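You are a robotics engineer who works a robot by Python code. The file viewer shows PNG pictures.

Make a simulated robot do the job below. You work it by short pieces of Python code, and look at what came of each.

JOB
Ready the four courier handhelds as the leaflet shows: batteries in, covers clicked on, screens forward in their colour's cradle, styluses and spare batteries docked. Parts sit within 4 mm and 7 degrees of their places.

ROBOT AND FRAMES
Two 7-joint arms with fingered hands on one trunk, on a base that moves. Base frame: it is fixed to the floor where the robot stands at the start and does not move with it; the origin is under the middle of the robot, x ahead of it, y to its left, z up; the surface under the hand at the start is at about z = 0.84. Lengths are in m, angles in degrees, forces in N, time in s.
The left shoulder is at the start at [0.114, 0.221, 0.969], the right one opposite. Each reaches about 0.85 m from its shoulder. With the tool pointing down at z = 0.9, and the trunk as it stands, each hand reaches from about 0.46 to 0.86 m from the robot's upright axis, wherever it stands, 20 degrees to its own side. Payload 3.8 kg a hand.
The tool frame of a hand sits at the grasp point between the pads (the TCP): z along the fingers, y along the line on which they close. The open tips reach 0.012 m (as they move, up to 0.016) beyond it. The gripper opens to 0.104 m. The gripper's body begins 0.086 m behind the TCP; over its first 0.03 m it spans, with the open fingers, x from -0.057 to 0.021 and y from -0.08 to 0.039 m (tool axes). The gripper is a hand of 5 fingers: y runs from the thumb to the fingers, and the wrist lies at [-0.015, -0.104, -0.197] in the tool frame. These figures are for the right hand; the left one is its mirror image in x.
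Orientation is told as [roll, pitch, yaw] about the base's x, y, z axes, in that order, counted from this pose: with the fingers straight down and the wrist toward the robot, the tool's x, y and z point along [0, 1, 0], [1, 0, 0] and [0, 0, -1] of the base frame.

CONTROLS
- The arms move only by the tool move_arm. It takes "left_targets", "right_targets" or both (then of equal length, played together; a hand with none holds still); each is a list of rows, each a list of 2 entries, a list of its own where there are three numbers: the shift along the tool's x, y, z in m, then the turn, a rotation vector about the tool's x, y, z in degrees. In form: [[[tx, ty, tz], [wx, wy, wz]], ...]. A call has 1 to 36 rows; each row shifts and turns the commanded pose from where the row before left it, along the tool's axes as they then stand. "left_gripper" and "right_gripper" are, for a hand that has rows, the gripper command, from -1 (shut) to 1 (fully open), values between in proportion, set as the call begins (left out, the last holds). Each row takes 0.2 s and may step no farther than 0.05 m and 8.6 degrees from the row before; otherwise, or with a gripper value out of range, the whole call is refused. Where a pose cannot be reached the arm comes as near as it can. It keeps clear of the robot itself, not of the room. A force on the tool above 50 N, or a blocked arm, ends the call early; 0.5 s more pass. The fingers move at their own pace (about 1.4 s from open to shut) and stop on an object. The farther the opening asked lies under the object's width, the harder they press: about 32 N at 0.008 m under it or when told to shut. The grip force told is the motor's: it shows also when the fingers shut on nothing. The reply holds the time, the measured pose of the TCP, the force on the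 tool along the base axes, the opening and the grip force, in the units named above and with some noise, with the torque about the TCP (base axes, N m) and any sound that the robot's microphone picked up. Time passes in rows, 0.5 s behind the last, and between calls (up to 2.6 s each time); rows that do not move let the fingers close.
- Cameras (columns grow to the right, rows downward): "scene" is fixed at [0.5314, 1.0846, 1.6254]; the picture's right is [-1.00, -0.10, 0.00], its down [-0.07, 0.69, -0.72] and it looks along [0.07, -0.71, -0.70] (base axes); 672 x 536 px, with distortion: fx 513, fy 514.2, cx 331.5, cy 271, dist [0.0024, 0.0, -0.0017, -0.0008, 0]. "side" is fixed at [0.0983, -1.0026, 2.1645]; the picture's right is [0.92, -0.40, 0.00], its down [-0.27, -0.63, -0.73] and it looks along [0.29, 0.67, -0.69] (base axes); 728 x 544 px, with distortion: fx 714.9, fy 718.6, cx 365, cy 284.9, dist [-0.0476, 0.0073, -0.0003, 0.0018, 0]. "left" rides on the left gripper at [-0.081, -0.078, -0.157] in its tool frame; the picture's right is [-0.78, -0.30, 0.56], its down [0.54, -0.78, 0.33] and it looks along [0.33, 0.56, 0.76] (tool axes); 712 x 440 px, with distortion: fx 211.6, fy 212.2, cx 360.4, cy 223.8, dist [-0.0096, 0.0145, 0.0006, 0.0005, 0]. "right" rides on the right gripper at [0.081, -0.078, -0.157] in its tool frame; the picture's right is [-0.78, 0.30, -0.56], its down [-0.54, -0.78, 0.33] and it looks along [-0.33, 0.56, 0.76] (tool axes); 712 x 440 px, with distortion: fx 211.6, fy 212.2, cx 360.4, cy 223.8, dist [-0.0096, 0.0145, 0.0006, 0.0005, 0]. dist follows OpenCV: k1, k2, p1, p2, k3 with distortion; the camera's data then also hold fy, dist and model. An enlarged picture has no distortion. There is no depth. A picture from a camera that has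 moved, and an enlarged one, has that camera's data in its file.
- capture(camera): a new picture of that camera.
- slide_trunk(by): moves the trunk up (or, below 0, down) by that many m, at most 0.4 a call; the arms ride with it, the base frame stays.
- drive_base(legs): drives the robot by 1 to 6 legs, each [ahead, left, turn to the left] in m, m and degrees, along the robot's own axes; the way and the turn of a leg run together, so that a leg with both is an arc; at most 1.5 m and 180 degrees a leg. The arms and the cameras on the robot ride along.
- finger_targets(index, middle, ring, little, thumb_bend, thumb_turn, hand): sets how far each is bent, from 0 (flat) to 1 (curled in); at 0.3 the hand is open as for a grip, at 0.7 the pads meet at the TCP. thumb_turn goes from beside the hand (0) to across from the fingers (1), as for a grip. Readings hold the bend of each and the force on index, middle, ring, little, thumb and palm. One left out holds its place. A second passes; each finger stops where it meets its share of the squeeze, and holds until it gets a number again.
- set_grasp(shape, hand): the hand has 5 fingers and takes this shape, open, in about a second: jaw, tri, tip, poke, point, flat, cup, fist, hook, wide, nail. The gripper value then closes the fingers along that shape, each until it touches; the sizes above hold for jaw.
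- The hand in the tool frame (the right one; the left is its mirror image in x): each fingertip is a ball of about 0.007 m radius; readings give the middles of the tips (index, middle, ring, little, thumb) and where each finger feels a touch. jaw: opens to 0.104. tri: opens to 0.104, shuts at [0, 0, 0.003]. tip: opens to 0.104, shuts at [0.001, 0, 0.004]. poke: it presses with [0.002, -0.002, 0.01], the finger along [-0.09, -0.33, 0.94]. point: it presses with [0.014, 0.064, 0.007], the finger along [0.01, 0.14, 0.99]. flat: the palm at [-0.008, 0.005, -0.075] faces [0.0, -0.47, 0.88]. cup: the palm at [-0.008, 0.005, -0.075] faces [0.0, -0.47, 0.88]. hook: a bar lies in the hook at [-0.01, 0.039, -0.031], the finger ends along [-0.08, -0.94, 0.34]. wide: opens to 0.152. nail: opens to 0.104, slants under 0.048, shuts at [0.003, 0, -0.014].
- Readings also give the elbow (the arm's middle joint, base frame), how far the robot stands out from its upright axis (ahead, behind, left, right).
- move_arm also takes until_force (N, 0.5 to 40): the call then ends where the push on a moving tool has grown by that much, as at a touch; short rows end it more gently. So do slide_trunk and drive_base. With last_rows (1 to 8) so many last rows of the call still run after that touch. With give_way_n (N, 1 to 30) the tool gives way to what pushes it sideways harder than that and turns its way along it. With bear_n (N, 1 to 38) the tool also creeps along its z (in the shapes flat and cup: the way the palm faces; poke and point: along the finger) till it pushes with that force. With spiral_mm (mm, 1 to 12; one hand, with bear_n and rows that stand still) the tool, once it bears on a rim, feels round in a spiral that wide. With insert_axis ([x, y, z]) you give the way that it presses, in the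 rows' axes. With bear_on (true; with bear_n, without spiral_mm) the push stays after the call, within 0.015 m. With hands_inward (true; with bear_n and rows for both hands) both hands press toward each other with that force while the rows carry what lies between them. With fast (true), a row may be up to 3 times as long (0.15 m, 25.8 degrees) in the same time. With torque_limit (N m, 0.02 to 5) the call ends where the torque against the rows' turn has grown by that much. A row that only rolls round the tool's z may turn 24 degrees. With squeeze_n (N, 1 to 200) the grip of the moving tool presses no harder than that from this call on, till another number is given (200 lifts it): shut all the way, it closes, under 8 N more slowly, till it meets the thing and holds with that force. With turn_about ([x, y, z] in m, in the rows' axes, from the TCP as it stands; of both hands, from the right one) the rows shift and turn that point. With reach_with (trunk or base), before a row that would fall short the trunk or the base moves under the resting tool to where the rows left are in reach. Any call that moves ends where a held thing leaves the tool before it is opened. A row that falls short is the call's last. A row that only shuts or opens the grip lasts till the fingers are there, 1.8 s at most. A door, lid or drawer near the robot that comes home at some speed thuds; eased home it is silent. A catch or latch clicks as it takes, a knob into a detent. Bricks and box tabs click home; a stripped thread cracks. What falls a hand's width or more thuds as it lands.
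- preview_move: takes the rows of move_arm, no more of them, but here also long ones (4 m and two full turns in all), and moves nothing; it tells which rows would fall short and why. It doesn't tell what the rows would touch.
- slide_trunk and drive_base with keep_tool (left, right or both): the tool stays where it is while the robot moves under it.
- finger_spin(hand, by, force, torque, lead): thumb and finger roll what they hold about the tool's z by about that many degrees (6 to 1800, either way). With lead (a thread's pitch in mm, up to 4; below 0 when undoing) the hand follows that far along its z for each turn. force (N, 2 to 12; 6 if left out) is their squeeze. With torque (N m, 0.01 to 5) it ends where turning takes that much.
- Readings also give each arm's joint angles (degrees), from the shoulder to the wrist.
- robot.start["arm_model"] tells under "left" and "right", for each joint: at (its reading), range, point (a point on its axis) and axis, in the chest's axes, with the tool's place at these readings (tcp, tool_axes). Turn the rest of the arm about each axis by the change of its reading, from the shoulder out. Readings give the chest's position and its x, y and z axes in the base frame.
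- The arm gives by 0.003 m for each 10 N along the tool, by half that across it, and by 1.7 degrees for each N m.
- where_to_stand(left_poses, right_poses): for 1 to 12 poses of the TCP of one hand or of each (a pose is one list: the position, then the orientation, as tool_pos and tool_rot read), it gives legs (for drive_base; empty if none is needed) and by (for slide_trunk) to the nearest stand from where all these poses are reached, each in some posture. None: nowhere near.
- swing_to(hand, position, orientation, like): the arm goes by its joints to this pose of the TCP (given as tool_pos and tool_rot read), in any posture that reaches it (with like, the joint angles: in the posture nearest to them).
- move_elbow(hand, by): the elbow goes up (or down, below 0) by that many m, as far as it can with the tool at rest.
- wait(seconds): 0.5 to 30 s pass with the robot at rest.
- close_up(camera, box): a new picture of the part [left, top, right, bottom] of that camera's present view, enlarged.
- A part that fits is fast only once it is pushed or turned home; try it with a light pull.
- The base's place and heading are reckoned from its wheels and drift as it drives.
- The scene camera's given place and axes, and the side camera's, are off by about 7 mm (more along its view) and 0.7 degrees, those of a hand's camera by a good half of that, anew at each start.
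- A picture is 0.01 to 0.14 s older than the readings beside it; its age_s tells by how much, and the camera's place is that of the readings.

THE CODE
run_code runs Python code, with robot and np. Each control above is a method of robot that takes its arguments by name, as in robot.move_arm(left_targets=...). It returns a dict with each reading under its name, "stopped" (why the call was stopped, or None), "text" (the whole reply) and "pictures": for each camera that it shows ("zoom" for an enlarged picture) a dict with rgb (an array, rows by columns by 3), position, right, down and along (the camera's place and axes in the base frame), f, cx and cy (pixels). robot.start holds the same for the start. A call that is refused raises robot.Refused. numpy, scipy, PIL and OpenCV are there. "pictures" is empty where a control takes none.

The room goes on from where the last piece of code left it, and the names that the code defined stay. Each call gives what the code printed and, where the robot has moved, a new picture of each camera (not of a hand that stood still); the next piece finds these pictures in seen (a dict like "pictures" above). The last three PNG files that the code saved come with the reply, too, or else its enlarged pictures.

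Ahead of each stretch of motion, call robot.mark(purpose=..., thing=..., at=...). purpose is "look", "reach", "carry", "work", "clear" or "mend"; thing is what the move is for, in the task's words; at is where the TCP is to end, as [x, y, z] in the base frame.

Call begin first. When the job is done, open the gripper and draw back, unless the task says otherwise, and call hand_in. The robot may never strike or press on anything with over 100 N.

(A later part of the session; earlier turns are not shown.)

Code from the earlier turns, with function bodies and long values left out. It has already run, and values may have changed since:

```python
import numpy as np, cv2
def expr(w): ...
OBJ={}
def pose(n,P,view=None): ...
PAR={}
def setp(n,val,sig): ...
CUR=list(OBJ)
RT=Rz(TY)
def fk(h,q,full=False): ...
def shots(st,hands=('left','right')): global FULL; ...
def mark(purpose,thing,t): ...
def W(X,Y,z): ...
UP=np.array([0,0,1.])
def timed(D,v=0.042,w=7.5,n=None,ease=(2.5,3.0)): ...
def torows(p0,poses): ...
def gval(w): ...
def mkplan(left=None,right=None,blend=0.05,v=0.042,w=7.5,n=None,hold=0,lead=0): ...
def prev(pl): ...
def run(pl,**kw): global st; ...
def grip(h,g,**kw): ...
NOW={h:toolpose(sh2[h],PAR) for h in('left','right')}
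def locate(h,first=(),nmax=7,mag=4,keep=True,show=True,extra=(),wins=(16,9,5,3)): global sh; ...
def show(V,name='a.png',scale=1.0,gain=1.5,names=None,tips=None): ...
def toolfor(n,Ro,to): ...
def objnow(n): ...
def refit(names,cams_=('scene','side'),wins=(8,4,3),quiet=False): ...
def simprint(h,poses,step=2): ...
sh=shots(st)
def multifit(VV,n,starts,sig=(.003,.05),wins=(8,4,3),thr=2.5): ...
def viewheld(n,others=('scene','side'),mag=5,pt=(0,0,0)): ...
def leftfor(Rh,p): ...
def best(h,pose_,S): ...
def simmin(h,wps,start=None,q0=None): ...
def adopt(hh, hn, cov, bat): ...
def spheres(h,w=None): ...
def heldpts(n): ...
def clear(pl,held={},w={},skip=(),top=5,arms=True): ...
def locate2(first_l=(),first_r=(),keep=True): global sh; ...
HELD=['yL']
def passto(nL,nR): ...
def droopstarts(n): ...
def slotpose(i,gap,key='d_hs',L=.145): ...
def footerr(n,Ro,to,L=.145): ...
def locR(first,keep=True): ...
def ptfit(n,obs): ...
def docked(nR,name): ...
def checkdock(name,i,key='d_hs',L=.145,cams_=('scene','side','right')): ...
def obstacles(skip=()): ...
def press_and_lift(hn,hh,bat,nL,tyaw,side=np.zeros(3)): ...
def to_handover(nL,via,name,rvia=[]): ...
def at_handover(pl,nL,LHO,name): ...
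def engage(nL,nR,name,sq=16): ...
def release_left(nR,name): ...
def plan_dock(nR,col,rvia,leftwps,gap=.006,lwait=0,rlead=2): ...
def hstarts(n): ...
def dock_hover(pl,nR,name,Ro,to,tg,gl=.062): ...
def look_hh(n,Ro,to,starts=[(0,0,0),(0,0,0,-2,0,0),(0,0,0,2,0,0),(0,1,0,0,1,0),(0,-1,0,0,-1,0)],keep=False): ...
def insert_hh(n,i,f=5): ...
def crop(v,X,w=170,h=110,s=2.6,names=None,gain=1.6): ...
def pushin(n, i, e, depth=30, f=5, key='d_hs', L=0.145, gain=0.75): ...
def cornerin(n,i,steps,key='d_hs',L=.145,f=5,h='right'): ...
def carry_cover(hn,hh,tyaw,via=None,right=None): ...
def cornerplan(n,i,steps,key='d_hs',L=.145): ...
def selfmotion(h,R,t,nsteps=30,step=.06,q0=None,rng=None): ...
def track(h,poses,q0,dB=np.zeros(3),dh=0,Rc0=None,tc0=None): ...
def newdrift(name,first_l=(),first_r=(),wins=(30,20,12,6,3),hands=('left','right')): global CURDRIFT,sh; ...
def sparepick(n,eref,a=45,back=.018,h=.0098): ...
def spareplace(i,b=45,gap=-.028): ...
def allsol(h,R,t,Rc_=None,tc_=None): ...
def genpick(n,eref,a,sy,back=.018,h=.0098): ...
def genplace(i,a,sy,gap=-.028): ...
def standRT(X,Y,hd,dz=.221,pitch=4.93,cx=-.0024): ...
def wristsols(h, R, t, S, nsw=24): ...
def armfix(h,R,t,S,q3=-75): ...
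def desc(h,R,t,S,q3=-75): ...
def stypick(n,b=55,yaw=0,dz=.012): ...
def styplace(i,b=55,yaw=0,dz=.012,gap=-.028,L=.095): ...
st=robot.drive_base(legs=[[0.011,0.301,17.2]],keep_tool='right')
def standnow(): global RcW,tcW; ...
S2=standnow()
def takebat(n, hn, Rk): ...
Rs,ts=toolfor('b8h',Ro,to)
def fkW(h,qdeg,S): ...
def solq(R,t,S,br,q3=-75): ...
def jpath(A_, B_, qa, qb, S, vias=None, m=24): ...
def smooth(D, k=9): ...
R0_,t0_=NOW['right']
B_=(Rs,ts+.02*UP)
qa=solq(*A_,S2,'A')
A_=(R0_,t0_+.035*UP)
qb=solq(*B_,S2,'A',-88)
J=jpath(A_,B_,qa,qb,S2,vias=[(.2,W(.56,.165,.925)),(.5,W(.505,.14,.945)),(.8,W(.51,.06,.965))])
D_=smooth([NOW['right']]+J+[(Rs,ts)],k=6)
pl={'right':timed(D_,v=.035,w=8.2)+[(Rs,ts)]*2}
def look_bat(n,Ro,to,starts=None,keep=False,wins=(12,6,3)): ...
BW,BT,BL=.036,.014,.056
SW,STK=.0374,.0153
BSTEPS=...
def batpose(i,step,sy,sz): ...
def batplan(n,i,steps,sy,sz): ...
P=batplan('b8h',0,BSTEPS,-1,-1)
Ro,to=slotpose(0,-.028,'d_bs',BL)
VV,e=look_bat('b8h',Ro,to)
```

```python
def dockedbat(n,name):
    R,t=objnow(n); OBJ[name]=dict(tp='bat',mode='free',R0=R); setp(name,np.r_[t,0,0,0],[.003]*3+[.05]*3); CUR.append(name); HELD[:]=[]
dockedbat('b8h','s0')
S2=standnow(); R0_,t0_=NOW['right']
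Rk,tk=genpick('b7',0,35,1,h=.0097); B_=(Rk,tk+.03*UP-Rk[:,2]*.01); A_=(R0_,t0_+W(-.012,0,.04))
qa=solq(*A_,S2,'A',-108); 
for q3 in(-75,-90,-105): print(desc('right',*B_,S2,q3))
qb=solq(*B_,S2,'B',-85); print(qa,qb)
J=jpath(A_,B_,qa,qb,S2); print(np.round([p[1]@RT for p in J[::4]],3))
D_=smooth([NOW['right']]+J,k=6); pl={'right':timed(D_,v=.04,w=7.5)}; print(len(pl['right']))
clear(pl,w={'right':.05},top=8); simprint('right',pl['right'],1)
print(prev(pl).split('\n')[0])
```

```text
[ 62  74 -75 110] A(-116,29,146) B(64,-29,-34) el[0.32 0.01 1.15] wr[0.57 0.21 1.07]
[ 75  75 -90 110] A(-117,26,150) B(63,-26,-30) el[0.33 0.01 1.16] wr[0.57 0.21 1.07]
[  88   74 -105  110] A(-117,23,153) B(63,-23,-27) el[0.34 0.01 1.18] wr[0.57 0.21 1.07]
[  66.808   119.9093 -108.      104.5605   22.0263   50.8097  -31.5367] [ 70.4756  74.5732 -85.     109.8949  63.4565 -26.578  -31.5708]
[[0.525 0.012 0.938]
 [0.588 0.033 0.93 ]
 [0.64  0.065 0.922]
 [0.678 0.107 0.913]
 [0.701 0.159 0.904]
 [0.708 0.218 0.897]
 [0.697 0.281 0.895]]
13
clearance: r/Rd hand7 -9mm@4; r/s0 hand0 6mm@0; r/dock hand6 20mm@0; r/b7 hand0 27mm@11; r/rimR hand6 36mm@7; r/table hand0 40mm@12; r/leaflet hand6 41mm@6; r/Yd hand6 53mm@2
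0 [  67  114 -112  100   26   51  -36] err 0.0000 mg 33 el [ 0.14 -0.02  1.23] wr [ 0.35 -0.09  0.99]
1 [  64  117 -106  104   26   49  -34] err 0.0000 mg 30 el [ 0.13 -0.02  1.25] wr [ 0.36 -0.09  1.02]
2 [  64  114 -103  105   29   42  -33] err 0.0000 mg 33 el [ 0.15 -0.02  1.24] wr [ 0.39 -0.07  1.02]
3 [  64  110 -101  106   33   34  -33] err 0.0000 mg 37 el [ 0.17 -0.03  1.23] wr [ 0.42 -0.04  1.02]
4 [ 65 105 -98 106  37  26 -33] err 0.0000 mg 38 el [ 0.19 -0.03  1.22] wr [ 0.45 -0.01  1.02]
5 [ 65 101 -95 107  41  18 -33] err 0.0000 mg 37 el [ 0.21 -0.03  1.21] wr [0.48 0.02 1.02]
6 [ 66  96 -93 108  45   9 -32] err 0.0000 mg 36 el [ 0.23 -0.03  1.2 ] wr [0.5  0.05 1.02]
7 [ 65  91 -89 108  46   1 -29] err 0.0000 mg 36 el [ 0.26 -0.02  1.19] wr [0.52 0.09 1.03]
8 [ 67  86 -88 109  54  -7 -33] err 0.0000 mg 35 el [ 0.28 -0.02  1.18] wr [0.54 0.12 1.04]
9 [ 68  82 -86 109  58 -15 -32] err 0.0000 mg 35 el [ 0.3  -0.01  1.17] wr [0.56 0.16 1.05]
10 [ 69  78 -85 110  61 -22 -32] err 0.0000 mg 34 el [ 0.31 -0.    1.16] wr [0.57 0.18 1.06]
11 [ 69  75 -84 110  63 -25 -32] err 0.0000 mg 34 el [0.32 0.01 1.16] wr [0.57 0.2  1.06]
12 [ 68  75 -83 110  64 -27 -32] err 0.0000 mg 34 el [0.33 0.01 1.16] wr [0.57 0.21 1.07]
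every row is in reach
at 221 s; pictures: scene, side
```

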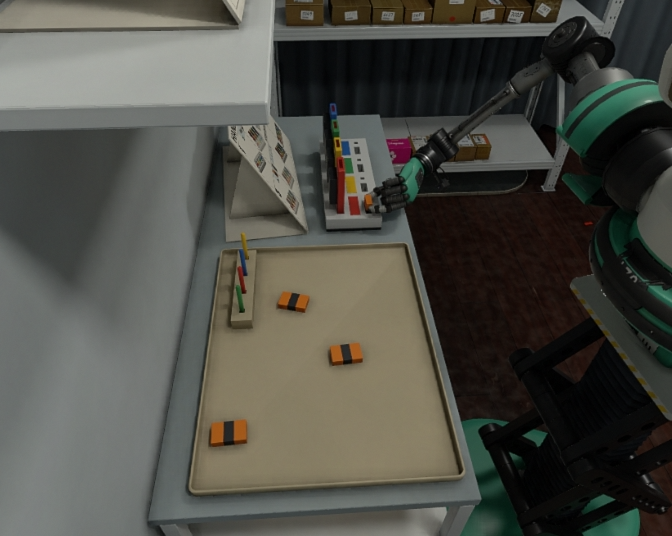

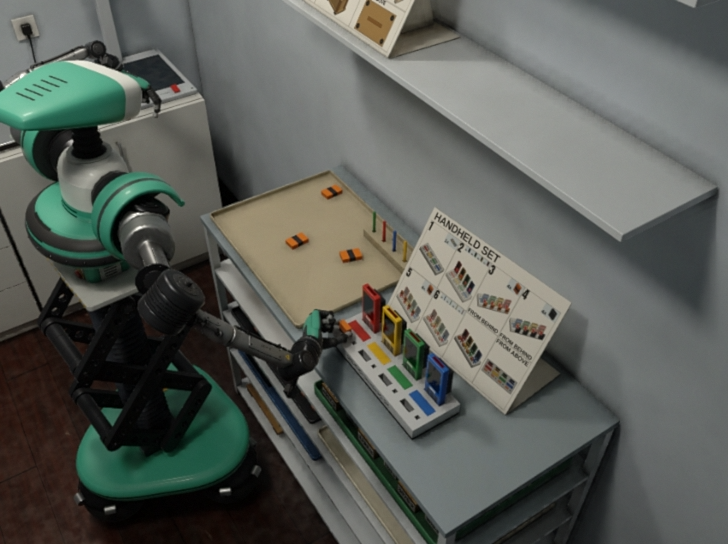

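```python
from scipy.interpolate import CubicSpline
def jpath2(A_,B_,qa,qb,S,vias,m=30,bump=None):
    cs=CubicSpline([0]+[s for s,_ in vias]+[1],[A_[1]]+[p for _,p in vias]+[B_[1]],bc_type='natural'); out=[]; q=np.radians(qa); Qs=[]
    for s in np.linspace(0,1,m+1):
        ql=np.radians(qa+(qb-qa)*s+(0 if bump is None else np.array(bump)*np.sin(np.pi*s))); q[[2,4,5,6]]=ql[[2,4,5,6]]; pt=S[0].T@(cs(s)-S[1])
        for it in range(30):
            R,p,Pp,A=fk('right',q); e_=pt-p
            if np.linalg.norm(e_)<1e-5: break
            J=np.cross(A[[0,1,3]],p-Pp[[0,1,3]]).T; dq=np.linalg.solve(J.T@J+1e-5*np.eye(3),J.T@e_); q[[0,1,3]]+=dq*min(1,.3/abs(dq).max())
        out.append((S[0]@R,S[0]@p+S[1])); Qs.append(np.degrees(q))
    out[0]=A_; out[-1]=B_; return out,np.array(Qs)
A_=(R0_,t0_+W(-.012,0,.035)); qa=solq(*A_,S2,'A',-108)
J,Qs=jpath2(A_,B_,qa,qb,S2,[(.3,W(.54,.11,.955)),(.65,W(.625,.22,.945))]); print(np.round(Qs[::5]))
D_=smooth([NOW['right']]+J,k=6); pl={'right':timed(D_,v=.04,w=7.5)+[B_]}; print(len(pl['right']))
clear(pl,w={'right':.05},top=8); simprint('right',pl['right'],1)
print(prev(pl).split('\n')[0])
# the carry after it, previewed with long rows
Rs,ts=genplace(1,35,1,gap=.006); C_=(Rk,tk+.04*UP); E_=(Rs,ts+.02*UP); qc=solq(*C_,S2,'B',-85); qd=solq(*E_,S2,'B',-90); print(qc,qd)
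J2,Q2=jpath2(C_,E_,qc,qd,S2,[(.3,W(.62,.22,.95)),(.65,W(.52,.08,.975))]); print(np.round(Q2[::5]))
print(prev({'right':pl['right']+J2[::2]+[(Rs,ts),(Rs,ts-.034*UP)]}).split('\n')[0])
```

```text
[[  65.  119. -108.  104.   24.   51.  -33.]
 [  63.  124. -104.  119.   30.   38.  -33.]
 [  64.  122. -100.  128.   37.   25.  -33.]
 [  67.  113.  -96.  130.   44.   12.  -32.]
 [  70.  100.  -93.  126.   50.   -1.  -32.]
 [  71.   87.  -89.  120.   57.  -14.  -32.]
 [  70.   75.  -85.  110.   63.  -27.  -32.]]
13
clearance: r/s0 hand0 6mm@0; r/dock hand6 21mm@0; r/b7 hand0 29mm@11; r/table hand0 40mm@11; r/Rd hand6 59mm@0; r/rimR hand2 64mm@0; r/Yd hand6 70mm@0; r/rimN hand2 77mm@0
0 [  67  115 -112  101   26   51  -36] err 0.0000 mg 32 el [ 0.14 -0.02  1.24] wr [ 0.35 -0.09  0.99]
1 [  64  120 -107  108   26   48  -34] err 0.0000 mg 27 el [ 0.12 -0.02  1.25] wr [ 0.35 -0.08  1.02]
2 [  63  123 -104  118   30   39  -33] err 0.0000 mg 24 el [ 0.11 -0.01  1.27] wr [ 0.35 -0.03  1.04]
3 [  63  123 -101  126   35   30  -33] err 0.0000 mg 18 el [ 0.11 -0.01  1.27] wr [0.36 0.01 1.05]
4 [ 64 120 -99 129  39  22 -33] err 0.0000 mg 15 el [ 0.12 -0.01  1.26] wr [0.38 0.05 1.06]
5 [ 66 115 -97 130  43  14 -33] err 0.0000 mg 14 el [ 0.15 -0.02  1.24] wr [0.4  0.08 1.06]
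6 [ 68 107 -95 129  47   7 -32] err 0.0000 mg 15 el [ 0.18 -0.03  1.22] wr [0.44 0.1  1.06]
7 [ 70  99 -92 126  49  -2 -31] err 0.0000 mg 18 el [ 0.22 -0.03  1.21] wr [0.47 0.13 1.07]
8 [ 69  90 -88 121  55 -11 -32] err 0.0000 mg 23 el [ 0.26 -0.02  1.19] wr [0.51 0.16 1.07]
9 [ 69  81 -85 115  60 -20 -32] err 0.0000 mg 29 el [ 0.3  -0.01  1.17] wr [0.54 0.19 1.07]
10 [ 69  76 -84 111  63 -25 -32] err 0.0000 mg 33 el [0.32 0.   1.16] wr [0.56 0.2  1.07]
11 [ 69  75 -83 110  64 -27 -32] err 0.0000 mg 34 el [0.33 0.01 1.16] wr [0.57 0.21 1.07]
12 [ 68  75 -82 110  64 -27 -32] err 0.0000 mg 34 el [0.33 0.01 1.16] wr [0.57 0.21 1.07]
every row is in reach
[ 71.0102  74.0628 -85.     108.7255  65.2762 -26.7058 -33.3112] [  49.7212  121.2916  -90.      127.9999   -5.8013  -50.4449 -165.6949]
[[  71.   74.  -85.  109.   65.  -27.  -33.]
 [  71.   86.  -86.  124.   53.  -31.  -55.]
 [  69.  100.  -87.  138.   42.  -35.  -77.]
 [  64.  117.  -88.  148.   30.  -39. -100.]
 [  57.  128.  -88.  149.   18.  -43. -122.]
 [  52.  128.  -89.  141.    6.  -46. -144.]
 [  50.  121.  -90.  128.   -6.  -50. -166.]]
right hand would fall short: row 21, 22, 23, 24, 25, 26 (row 21: joint 4 at its end (1 is at the shoulder); short by 0.021 m and 7.0 degrees; another posture of the arm reaches the last pose; with reach_with the robot looks for a place from which the rows are in reach)
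at 221 s; pictures: scene, side
```

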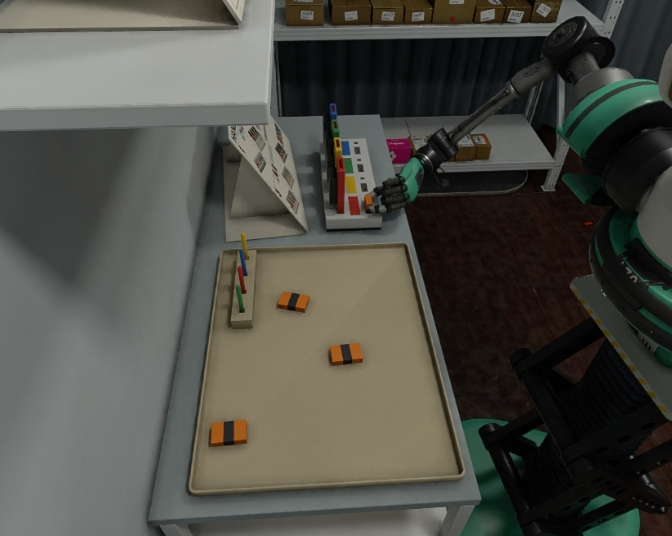

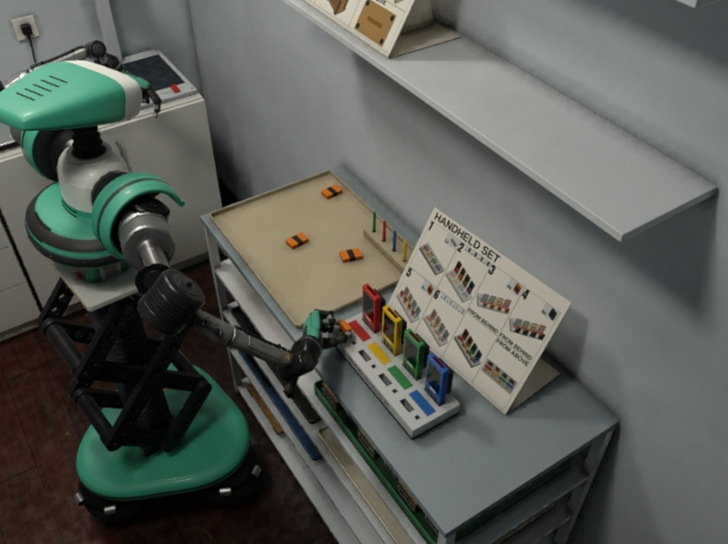

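```python
Rk,tk=genpick('b7',0,30,1,h=.0097); B_=(Rk,tk+.026*UP-Rk[:,2]*.006); qb=solq(*B_,S2,'B',-85)
J,Qs=jpath2(A_,B_,qa,qb,S2,[(.3,W(.545,.11,.95)),(.65,W(.63,.22,.94))])
D_=smooth([NOW['right']]+J,k=6); pl={'right':timed(D_,v=.04,w=7.5)+[B_]}; clear(pl,w={'right':.05},top=5)
Rs,ts=genplace(1,30,1,gap=.006); C_=(Rk,tk+.035*UP); E_=(Rs,ts+.02*UP); qc=solq(*C_,S2,'B',-85); qd=solq(*E_,S2,'B',-85); print(qc,qd)
J2,Q2=jpath2(C_,E_,qc,qd,S2,[(.22,W(.61,.17,.945)),(.48,W(.525,.025,.975)),(.75,W(.52,-.07,.975))]); print(np.round(Q2[::3]))
P2=J2[::2]+[(Rs,ts),(Rs,ts-.034*UP)]
print(prev({'right':pl['right']+P2}).split('\n')[0])
clear({'right':pl['right']+J2+[(Rs,ts),(Rs,ts-.034*UP)]},w={'right':.032},top=8,skip=['b7'])
```

```text
clearance: r/s0 hand0 6mm@0; r/dock hand6 20mm@0; r/b7 hand0 23mm@13; r/table hand0 33mm@12; r/Rd hand6 59mm@0
[ 72.2005  72.5324 -85.     105.3558  76.4366 -29.4973 -40.6477] [  37.7213  120.1578  -85.      127.3932  -14.8717  -54.1647 -150.1331]
[[  72.   73.  -85.  105.   76.  -29.  -41.]
 [  72.   86.  -85.  119.   67.  -32.  -52.]
 [  71.   99.  -85.  131.   58.  -34.  -63.]
 [  68.  111.  -85.  139.   49.  -37.  -73.]
 [  64.  121.  -85.  143.   40.  -39.  -84.]
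 [  59.  127.  -85.  143.   31.  -42.  -95.]
 [  53.  128.  -85.  140.   22.  -44. -106.]
 [  48.  127.  -85.  136.   13.  -47. -117.]
 [  44.  125.  -85.  132.    3.  -49. -128.]
 [  41.  123.  -85.  130.   -6.  -52. -139.]
 [  38.  120.  -85.  127.  -15.  -54. -150.]]
every row is in reach
clearance: r/s0 hand0 -3mm@0; r/dock hand6 9mm@46; r/table hand11 26mm@46; r/Yd hand0 53mm@46; r/Rd hand6 54mm@26; r/rimR hand2 65mm@25; r/Gd hand1 68mm@46; r/rimN hand2 82mm@0
at 221 s; pictures: scene, side
```

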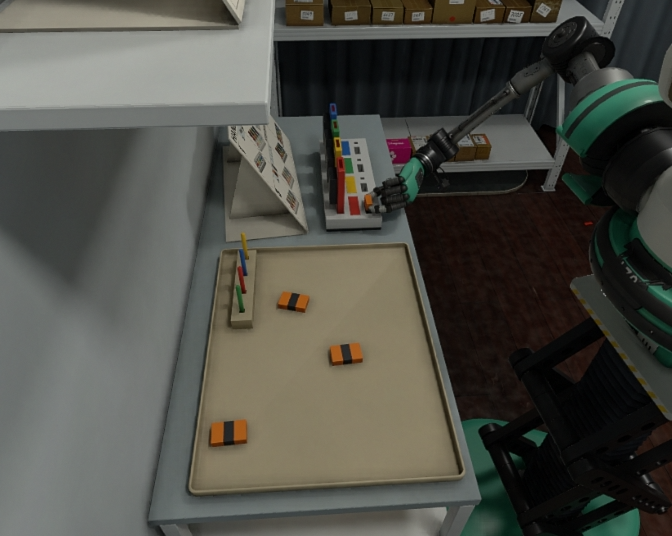

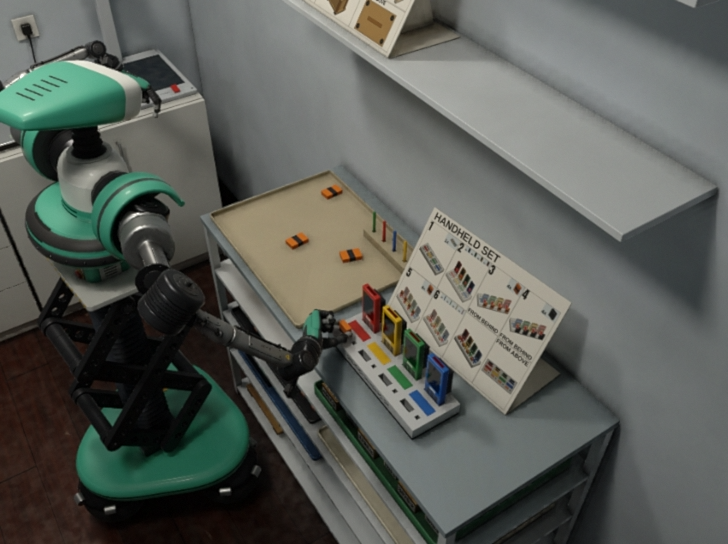

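```python
mark('clear','spare battery',A_[1]); grip('right',gval(.050))
mark('reach','spare battery',tk); run(pl)
V=locate('right',first=['b7']); VV=refit(['b7'],('right','scene','side')); V2=checkdock('s0',0,'d_bs',BL,cams_=('scene','side')); show([VV[0]]+V2,scale=.8,gain=1.5,tips='right')
```

```text
[right 1 rows t=222.6] stop=None dev(mm)=[-0.1  1.2 -1.3] [-0.2  0.1 -0.1] F=[0.5, 0.1, -0.6] w=0.0498 ff=[0.0, 0.0, 0.0, 0.0, 0.0, 0.0] q=[70, 113, -115, 99, 26, 52, -37] el=[ 0.15 -0.01  1.23]
   > right joints allow a turn about the tool's z of: [200.0, -250.0]
[right 14 rows t=225.9] stop=None dev(mm)=[-1.9  1.7 -2.8] [-0.3  0.   0.1] F=[0.1, 0.1, -0.7] w=0.05 ff=[0.0, 0.0, 0.0, 0.0, 0.0, 0.0] q=[58, 72, -70, 106, 73, -32, -41] el=[0.33 0.03 1.14]
   > right joints allow a turn about the tool's z of: [10.0, -190.0]
locate right: n=405 med=0.19 inl=0.93 vis-read=[ 0.87 -0.69 -0.4 ] [0.12 0.12 0.1 ] sd=[0.08 0.08 0.07] vis-cmd=[-1.38  1.07 -3.8 ] [-0.25  0.2   0.03]
refit b7 change (mm, mrad) [ 0.06 -0.01  1.14] sd [0.08 0.09 5.2 ]
  score 28.9 [534.28 100.67 880.48] [0.62 0.27 0.29]
  score 27.4 [534.73 101.5  879.57] [0.61 0.69 0.32]
  score 27.2 [533.97 100.06 881.19] [0.74 0.07 0.33]
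('scene', None) 8 med|r| 1.21 inl 0.50
('side', None) 33 med|r| 0.21 inl 0.91
  sd [0.36 0.78 0.71] [0.82 1.06 1.5 ]
s0 off its place (up,-Y,+X) mm [0.02 0.1  0.53] deg [ 0.49  0.03 -0.21]
at 226 s; pictures: scene, right, side, a.png
```

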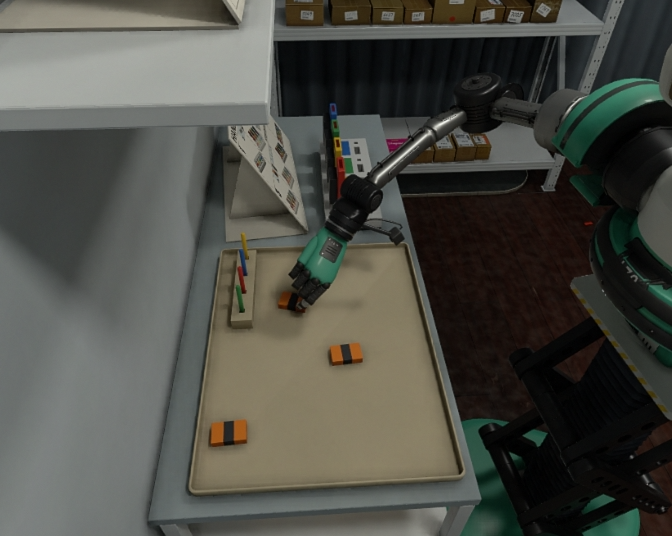

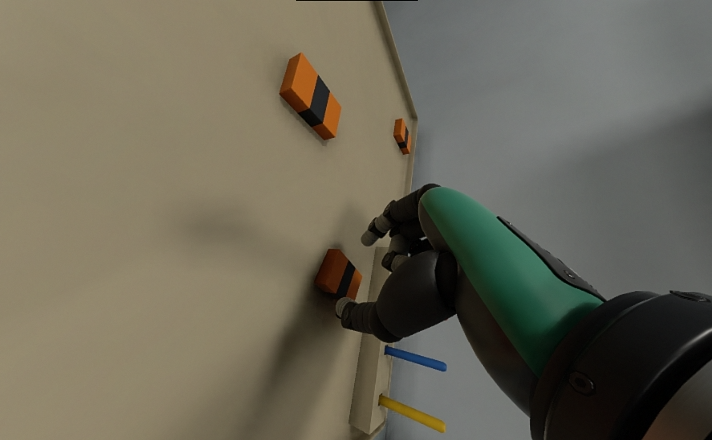

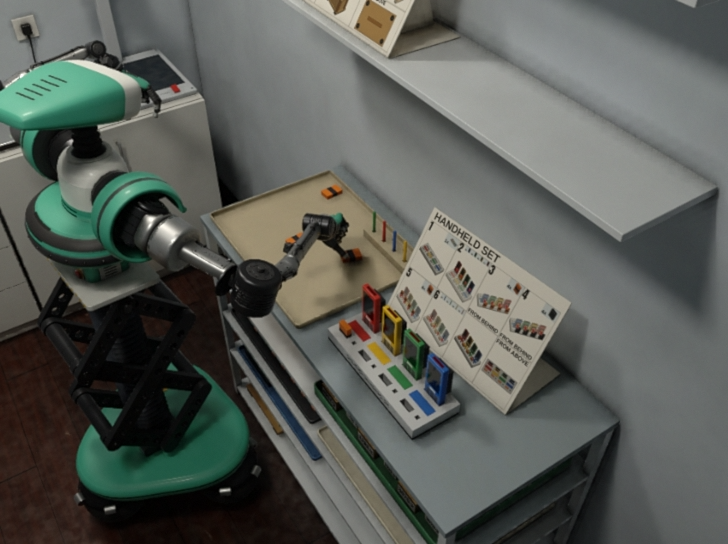

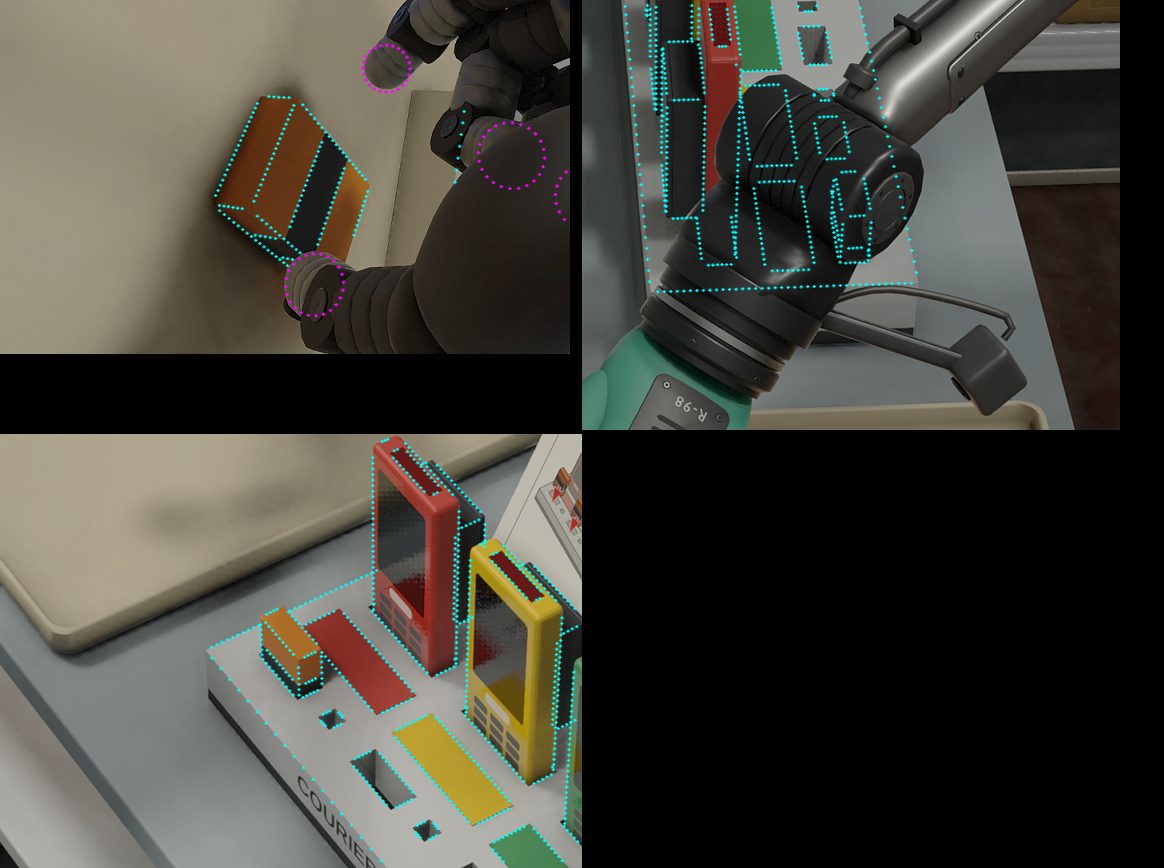

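```python
def pinch(n,hn,eref,a,sy,ref):
    Rk,tk=genpick(n,eref,a,sy,h=.0094)
    pl=mkplan(right=[(Rk,tk)],v=.012,hold=1); run(pl)
    V=locate('right',first=[n],keep=False); Rt,tt=NOW['right']; tips=np.array(st['right_fingertips'])[[0,4]]@Rt.T+tt; Rb,tb=pose(n,PAR); tb_=(tips-tb)@Rb*1000; print('tips in battery',np.round(tb_,1))
    if tb_[:,2].max()>5.2 or abs(tb_[:,0]).max()>22.5 or abs(tb_[:,0]).min()<14: show(V[:1],gain=1.5,tips='right'); return False
    grip('right',-1,squeeze_n=10); print(st['right_fingertips'])
    V=locate('right',first=[ref],keep=False) if False else None
    global sh
    d=PAR[sh['right']].copy(); old=NOW['right']; takebat(n,hn,Rk); sh=shots(st); PAR[sh['right']][:]=d
    VV=viewheld(hn); g=multifit(VV,hn,[(0,0,0),(0,0,0,0,0,3),(0,0,0,0,0,-3)],wins=(12,6,3)); show(VV[:2],scale=.9,gain=1.5,names=[hn],tips='right'); return True
def plan_spare(hn,i,vias,sy,sz,q3=(-80,-85),step=(6,6,2.2,2.4,6)):
    Ro,to=batpose(i,step,sy,sz); Rs,ts=toolfor(hn,Ro,to); R0_,t0_=NOW['right']; C_=(R0_,t0_+.035*UP); E_=(Rs,ts+.02*UP); S=standnow()
    qc=solq(*C_,S,'B',q3[0]); qd=solq(*E_,S,'B',q3[1]); print(np.round(qc),np.round(qd))
    if qd[6]>90: qd[6]-=360
    J,Qs=jpath2(C_,E_,qc,qd,S,vias); print('max j4',Qs[:,3].max())
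    D_=smooth([NOW['right']]+J+[(Rs,ts)],k=6); pl={'right':timed(D_,v=.04,w=8.2)+[(Rs,ts)]*2}
    clear(pl,held={'right':hn},top=7); simprint('right',pl['right'],4); p=prev(pl).split('\n')[0]; print(len(pl['right']),p); return pl,Ro,to
ok=pinch('b7','b7h',0,30,1,'b6')
if ok: pl,Ro,to=plan_spare('b7h',1,[(.2,W(.615,.16,.94)),(.45,W(.53,.0,.97)),(.72,W(.52,-.085,.975))],-1,1)
```

```text
[right 6 rows t=227.2] stop=None dev(mm)=[0.3 0.1 0.6] [-0.3  0.   0.2] F=[-0.3, -0.3, -0.2] w=0.05 ff=[0.0, 0.0, 0.0, 0.0, 0.0, 0.0] q=[56, 70, -71, 102, 73, -29, -43] el=[0.34 0.03 1.13]
   > right joints allow a turn about the tool's z of: [10.0, -190.0]
locate right: n=418 med=0.26 inl=0.91 vis-read=[ 1.06 -0.46 -0.62] [0.12 0.1  0.13] sd=[0.07 0.08 0.07] vis-cmd=[ 0.96 -0.51 -0.24] [-0.28  0.17 -0.01]
tips in battery [[ 16.5 -31.6   1.8]
 [ 17.9  33.3   3. ]]
[right 1 rows t=228.5] stop=None dev(mm)=[-0.5  0.4  0.9] [-0.  -0.1  0.1] F=[-0.9, -0.3, -0.6] w=0.0318 ff=[7.2, 0.1, 0.0, 0.0, 7.3, 0.1] q=[56, 70, -71, 102, 73, -29, -43] el=[0.34 0.03 1.13]
   > right joints allow a turn about the tool's z of: [10.0, -190.0]
[[0.0007, 0.0209, 0.0043], [-0.0092, -0.0028, -0.0499], [-0.025, -0.0065, -0.0569], [-0.0359, -0.0092, -0.0646], [0.0, -0.0254, 0.0026]]
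  score 79.1 [-13.58  -0.49  13.98] [ 0.01  0.3  -0.65]
  score 78.9 [-13.57  -0.49  13.97] [ 0.01  0.33 -0.73]
  score 78.7 [-13.58  -0.49  13.97] [-0.01  0.36 -0.79]
('right', 's158r') 62 med|r| 0.42 inl 0.73
('scene', None) 27 med|r| 0.32 inl 0.78
('side', None) 31 med|r| 0.25 inl 0.90
  sd [0.09 0.11 0.15] [0.58 0.35 0.31]
[ 68.  72. -80. 105.  76. -31. -41.] [  42.  120.  -85.  129.   -8.  -56. -165.]
max j4 139.23549705421712
clearance: r/dock held 6mm@28; r/table held 12mm@0; r/Rd held 18mm@11; r/s0 hand1 22mm@11; r/s0 held 34mm@15; r/dock hand2 40mm@11; r/Rd hand6 42mm@9
0 [ 57  70 -70 103  73 -31 -43] err 0.0000 mg 41 el [0.33 0.02 1.13] wr [0.59 0.2  1.05]
4 [ 56  90 -69 122  65 -34 -57] err 0.0000 mg 22 el [ 0.26 -0.02  1.19] wr [0.52 0.17 1.1 ]
8 [ 52 111 -71 136  52 -35 -72] err 0.0000 mg 8 el [ 0.18 -0.02  1.26] wr [0.44 0.13 1.12]
12 [ 46 125 -73 139  37 -38 -86] err 0.0000 mg 5 el [ 0.14 -0.    1.32] wr [0.39 0.09 1.12]
16 [  36  129  -73  136   24  -42 -102] err 0.0000 mg 8 el [0.15 0.01 1.34] wr [0.38 0.06 1.11]
20 [  24  128  -70  132   10  -47 -116] err 0.0000 mg 12 el [0.19 0.01 1.36] wr [0.37 0.04 1.09]
24 [   9  128  -63  130   -2  -54 -129] err 0.0000 mg 14 el [0.23 0.02 1.36] wr [0.37 0.04 1.06]
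28 [  -6  125  -55  127   -9  -62 -137] err 0.0000 mg 17 el [0.27 0.02 1.34] wr [0.37 0.04 1.03]
30 [  -9  126  -54  127   -9  -62 -135] err 0.0000 mg 17 el [0.28 0.02 1.35] wr [0.37 0.04 1.03]
31 every row is in reach
at 229 s; pictures: scene, right, side, a.png
```

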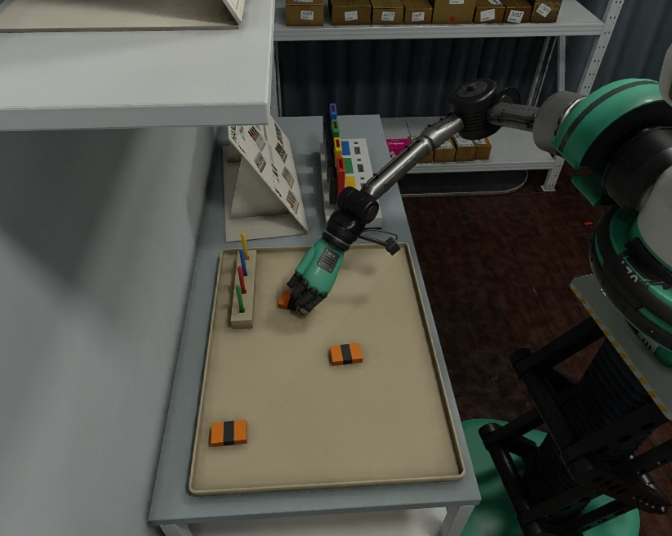

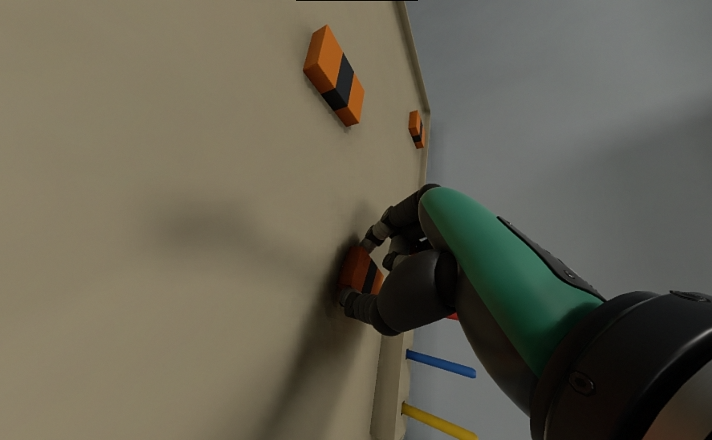

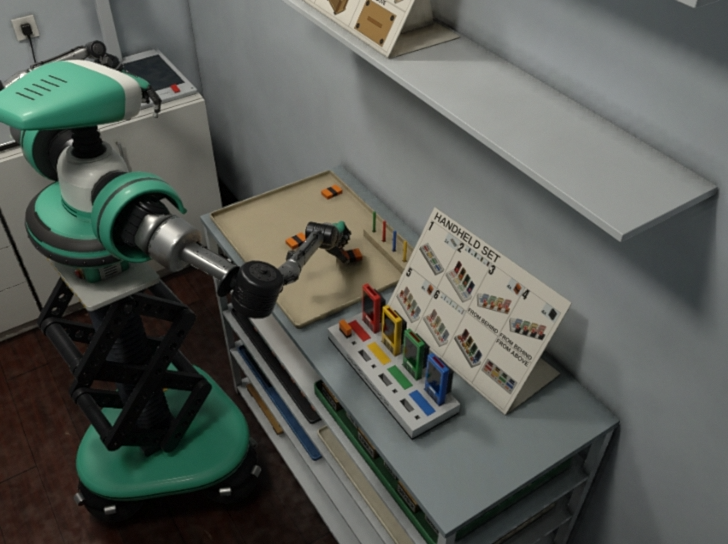

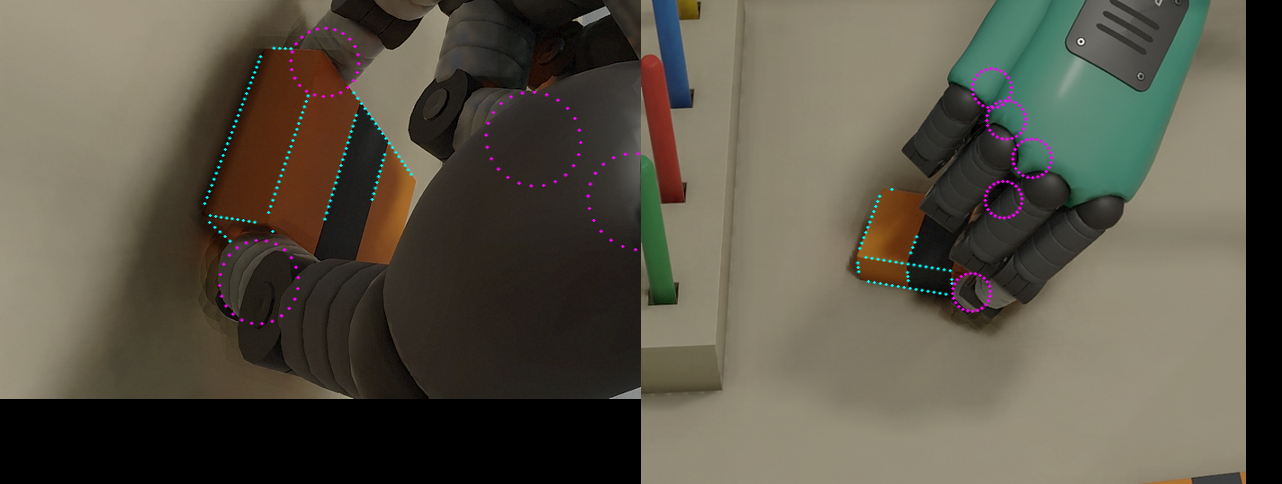

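```python
pl,Ro,to=plan_spare('b7h',1,[(.2,W(.605,.165,.945)),(.45,W(.515,.0,.978)),(.72,W(.515,-.09,.975))],1,-1)
p=prev(pl)
if p.startswith('every'):
    mark('carry','spare battery',pl['right'][-1][1]-.034*UP); run(pl); print(st['right_fingertips'])
    VV,e=look_bat('b7h',Ro,to,keep=True); show(VV,scale=.9,gain=1.5,names=['b7h','dock'])
```

```text
[ 68.  72. -80. 105.  76. -31. -41.] [  32.  121.  -85.  126.  -24.  -52. -132.]
max j4 143.00936478233908
clearance: r/dock held 6mm@27; r/table held 12mm@0; r/Rd held 30mm@11; r/s0 hand1 32mm@11; r/s0 held 45mm@14; r/Yd held 47mm@20; r/hold held 48mm@0
0 [ 57  70 -70 103  73 -31 -43] err 0.0000 mg 41 el [0.33 0.02 1.13] wr [0.59 0.2  1.05]
4 [ 56  92 -69 125  63 -34 -53] err 0.0000 mg 19 el [ 0.26 -0.02  1.2 ] wr [0.51 0.17 1.1 ]
8 [ 52 116 -72 140  45 -34 -63] err 0.0000 mg 4 el [ 0.16 -0.02  1.28] wr [0.41 0.13 1.12]
12 [ 46 129 -76 142  29 -38 -75] err 0.0000 mg 2 el [0.13 0.01 1.33] wr [0.37 0.09 1.12]
16 [ 38 130 -78 136  13 -42 -89] err 0.0000 mg 8 el [0.15 0.01 1.34] wr [0.36 0.06 1.1 ]
20 [  27  126  -77  130   -3  -47 -103] err 0.0000 mg 14 el [0.18 0.01 1.34] wr [0.36 0.03 1.07]
24 [  16  124  -73  127  -19  -54 -116] err 0.0000 mg 17 el [0.21 0.01 1.34] wr [0.35 0.02 1.04]
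28 [   8  120  -70  124  -25  -58 -120] err 0.0000 mg 20 el [ 0.23 -0.    1.32] wr [0.35 0.02 1.01]
29 [   7  120  -70  124  -25  -58 -119] err 0.0000 mg 20 el [0.24 0.   1.32] wr [0.35 0.02 1.01]
30 every row is in reach
[right 30 rows t=234.7] stop=None dev(mm)=[-0.7 -0.6 -0.9] [ 0.2 -0.3 -0. ] F=[0.7, -0.4, -0.8] w=0.0298 ff=[9.8, 0.0, 0.0, 0.0, 9.6, 0.0] q=[20, 118, -79, 123, -27, -56, -125] el=[0.21 0.   1.31]
   > right joints allow a turn about the tool's z of: [360.0, -100.0]
[[-0.0004, 0.0206, 0.0037], [-0.0085, -0.0018, -0.0586], [-0.0255, -0.0039, -0.0661], [-0.0367, -0.0045, -0.0695], [-0.0009, -0.0238, 0.0031]]
locate right: n=1382 med=0.37 inl=0.92 vis-read=[0.56 0.57 0.22] [0.06 0.02 0.01] sd=[0.04 0.04 0.05] vis-cmd=[-0.3  -0.24 -1.19] [ 0.25 -0.25  0.01]
  score 97.8 [-14.6   -0.36  14.  ] [ 0.82  0.02 -0.97]
  score 97.7 [-14.6   -0.36  14.  ] [ 0.82  0.   -0.95]
  score 97.6 [-14.61  -0.36  14.01] [ 0.82 -0.02 -0.95]
('right', 's160r') 49 med|r| 0.33 inl 0.96
('scene', None) 43 med|r| 0.25 inl 0.93
('side', None) 32 med|r| 0.35 inl 0.97
  sd [0.14 0.13 0.14] [0.36 0.27 0.36]
foot-target (up, -Y, +X) mm [-1.99  0.41 -0.85] deg [ 0.83  0.02 -0.1 ]
at 235 s; pictures: scene, right, side, a.png
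```

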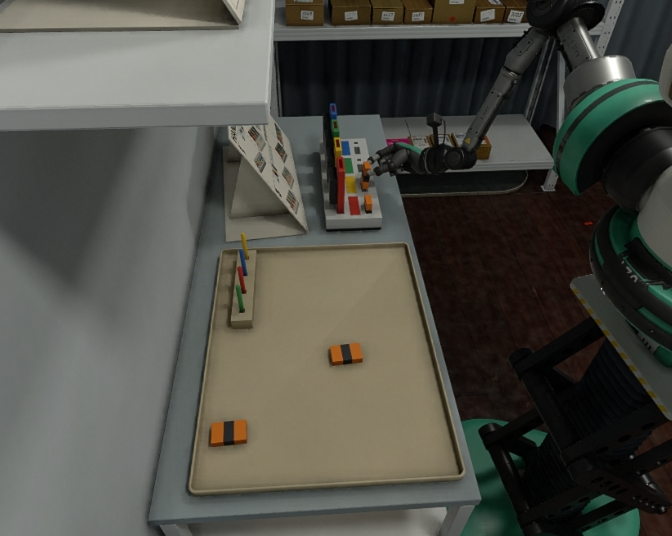

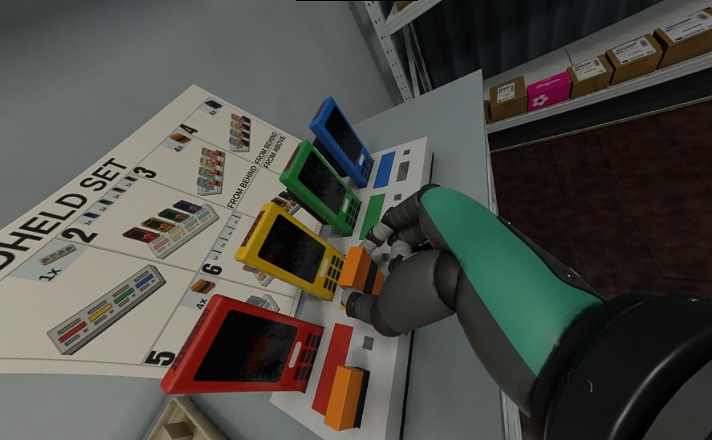

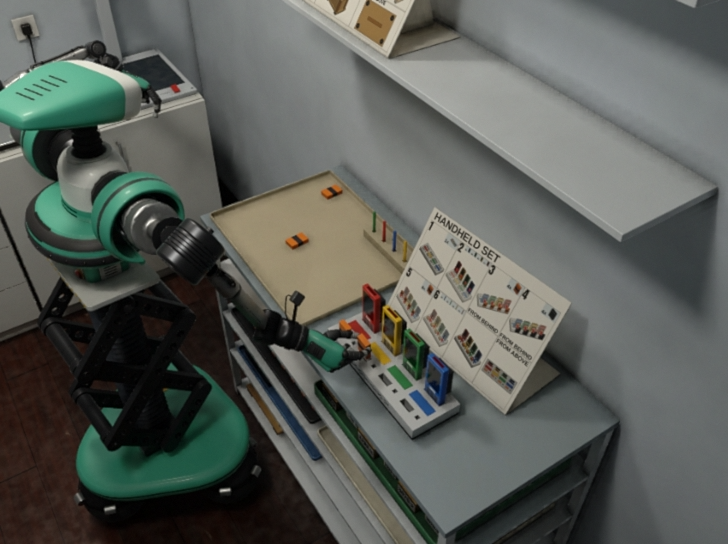

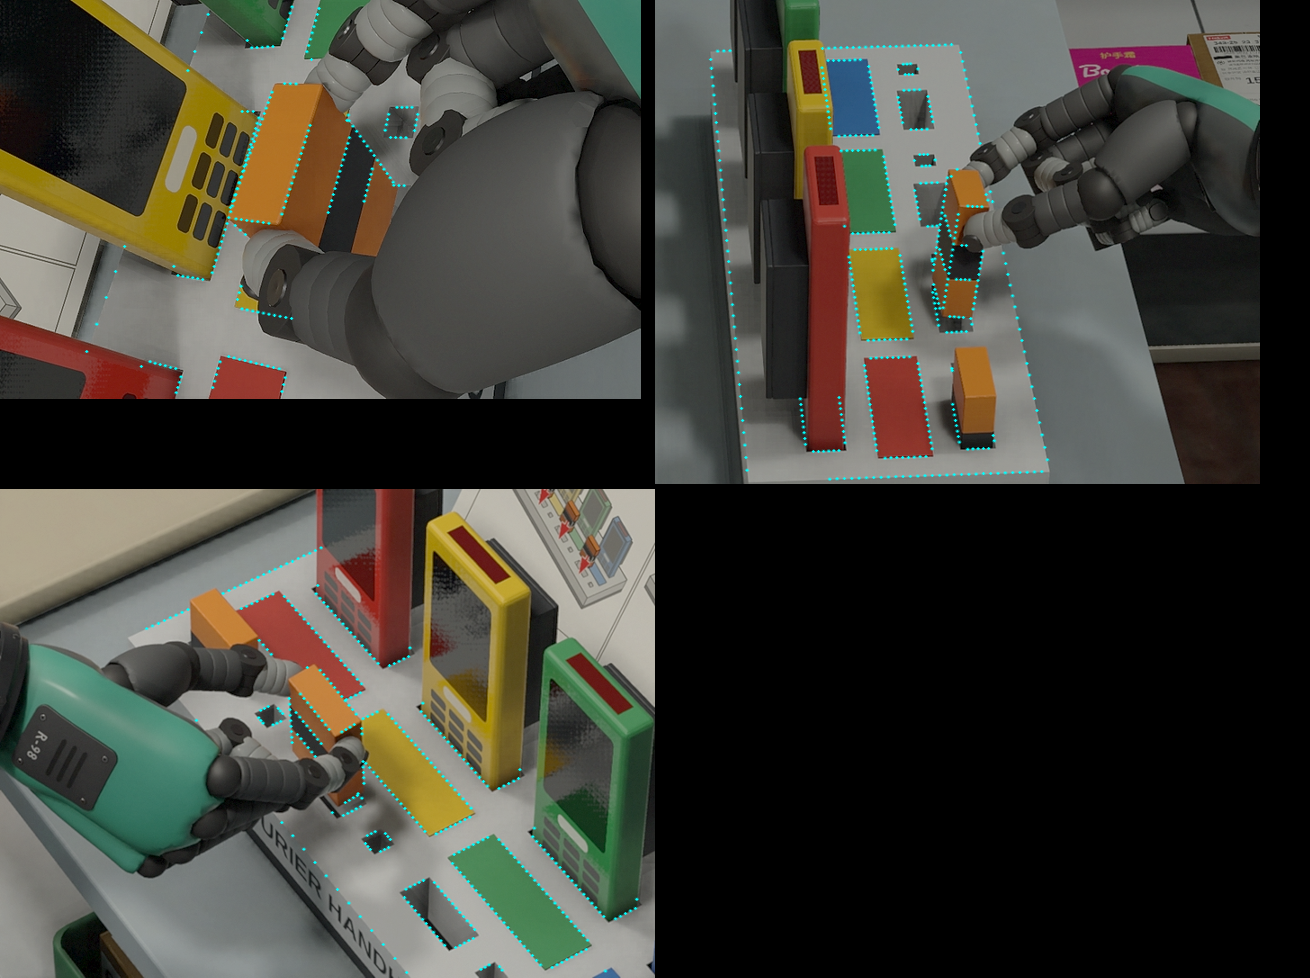

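```python
def insert_spare(hn,i,sy,sz):
    P=batplan(hn,i,BSTEPS[1:],sy,sz); clear({'right':P},top=4); p=prev({'right':P}).split('\n')[0]; print(p)
    if not p.startswith('every'): return
    run({'right':P},until_force=5)
    Ro,to=slotpose(i,-.028,'d_bs',BL); print(st['right_fingertips'])
    VV,e=look_bat(hn,Ro,to); show(VV[1:],scale=.9,gain=1.5,names=[hn,'dock'])
insert_spare('b7h',1,1,-1)
```

```text
clearance: r/dock hand6 8mm@12; r/table hand11 25mm@12; r/s0 hand7 31mm@12; r/Yd hand6 55mm@12
every row is in reach
[right 13 rows t=237.6] stop=None dev(mm)=[ 0.3 -0.6  0.1] [ 0.  -0.1  0.1] F=[0.1, -0.2, 1.1] w=0.03 ff=[9.7, 0.0, 0.0, 0.0, 9.8, 0.1] q=[18, 111, -76, 120, -20, -60, -138] el=[ 0.23 -0.    1.28]
   > right joints allow a turn about the tool's z of: [70.0, -90.0]
[[-0.0003, 0.0212, 0.0036], [-0.0085, -0.0018, -0.0586], [-0.0255, -0.0039, -0.0661], [-0.0367, -0.0045, -0.0695], [0.0001, -0.0236, 0.0031]]
locate right: n=1634 med=0.44 inl=0.85 vis-read=[0.27 0.69 0.38] [-0.04  0.02  0.04] sd=[0.03 0.02 0.05] vis-cmd=[0.19 0.37 0.61] [ 0.01  0.01 -0.04]
  score 60.9 [-14.06  -0.16  13.95] [ 0.49  0.21 -1.51]
  score 60.9 [-14.03  -0.18  13.97] [ 0.48  0.32 -1.49]
  score 60.8 [-14.    -0.2   13.98] [ 0.48  0.45 -1.46]
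('right', 's162r') 41 med|r| 0.30 inl 0.98
('scene', None) 21 med|r| 0.35 inl 1.00
('side', None) 20 med|r| 0.44 inl 0.75
  sd [0.21 0.28 0.23] [0.49 0.58 0.66]
foot-target (up, -Y, +X) mm [0.22 0.74 0.83] deg [-0.26  0.26 -0.51]
at 238 s; pictures: scene, right, side, a.png
```

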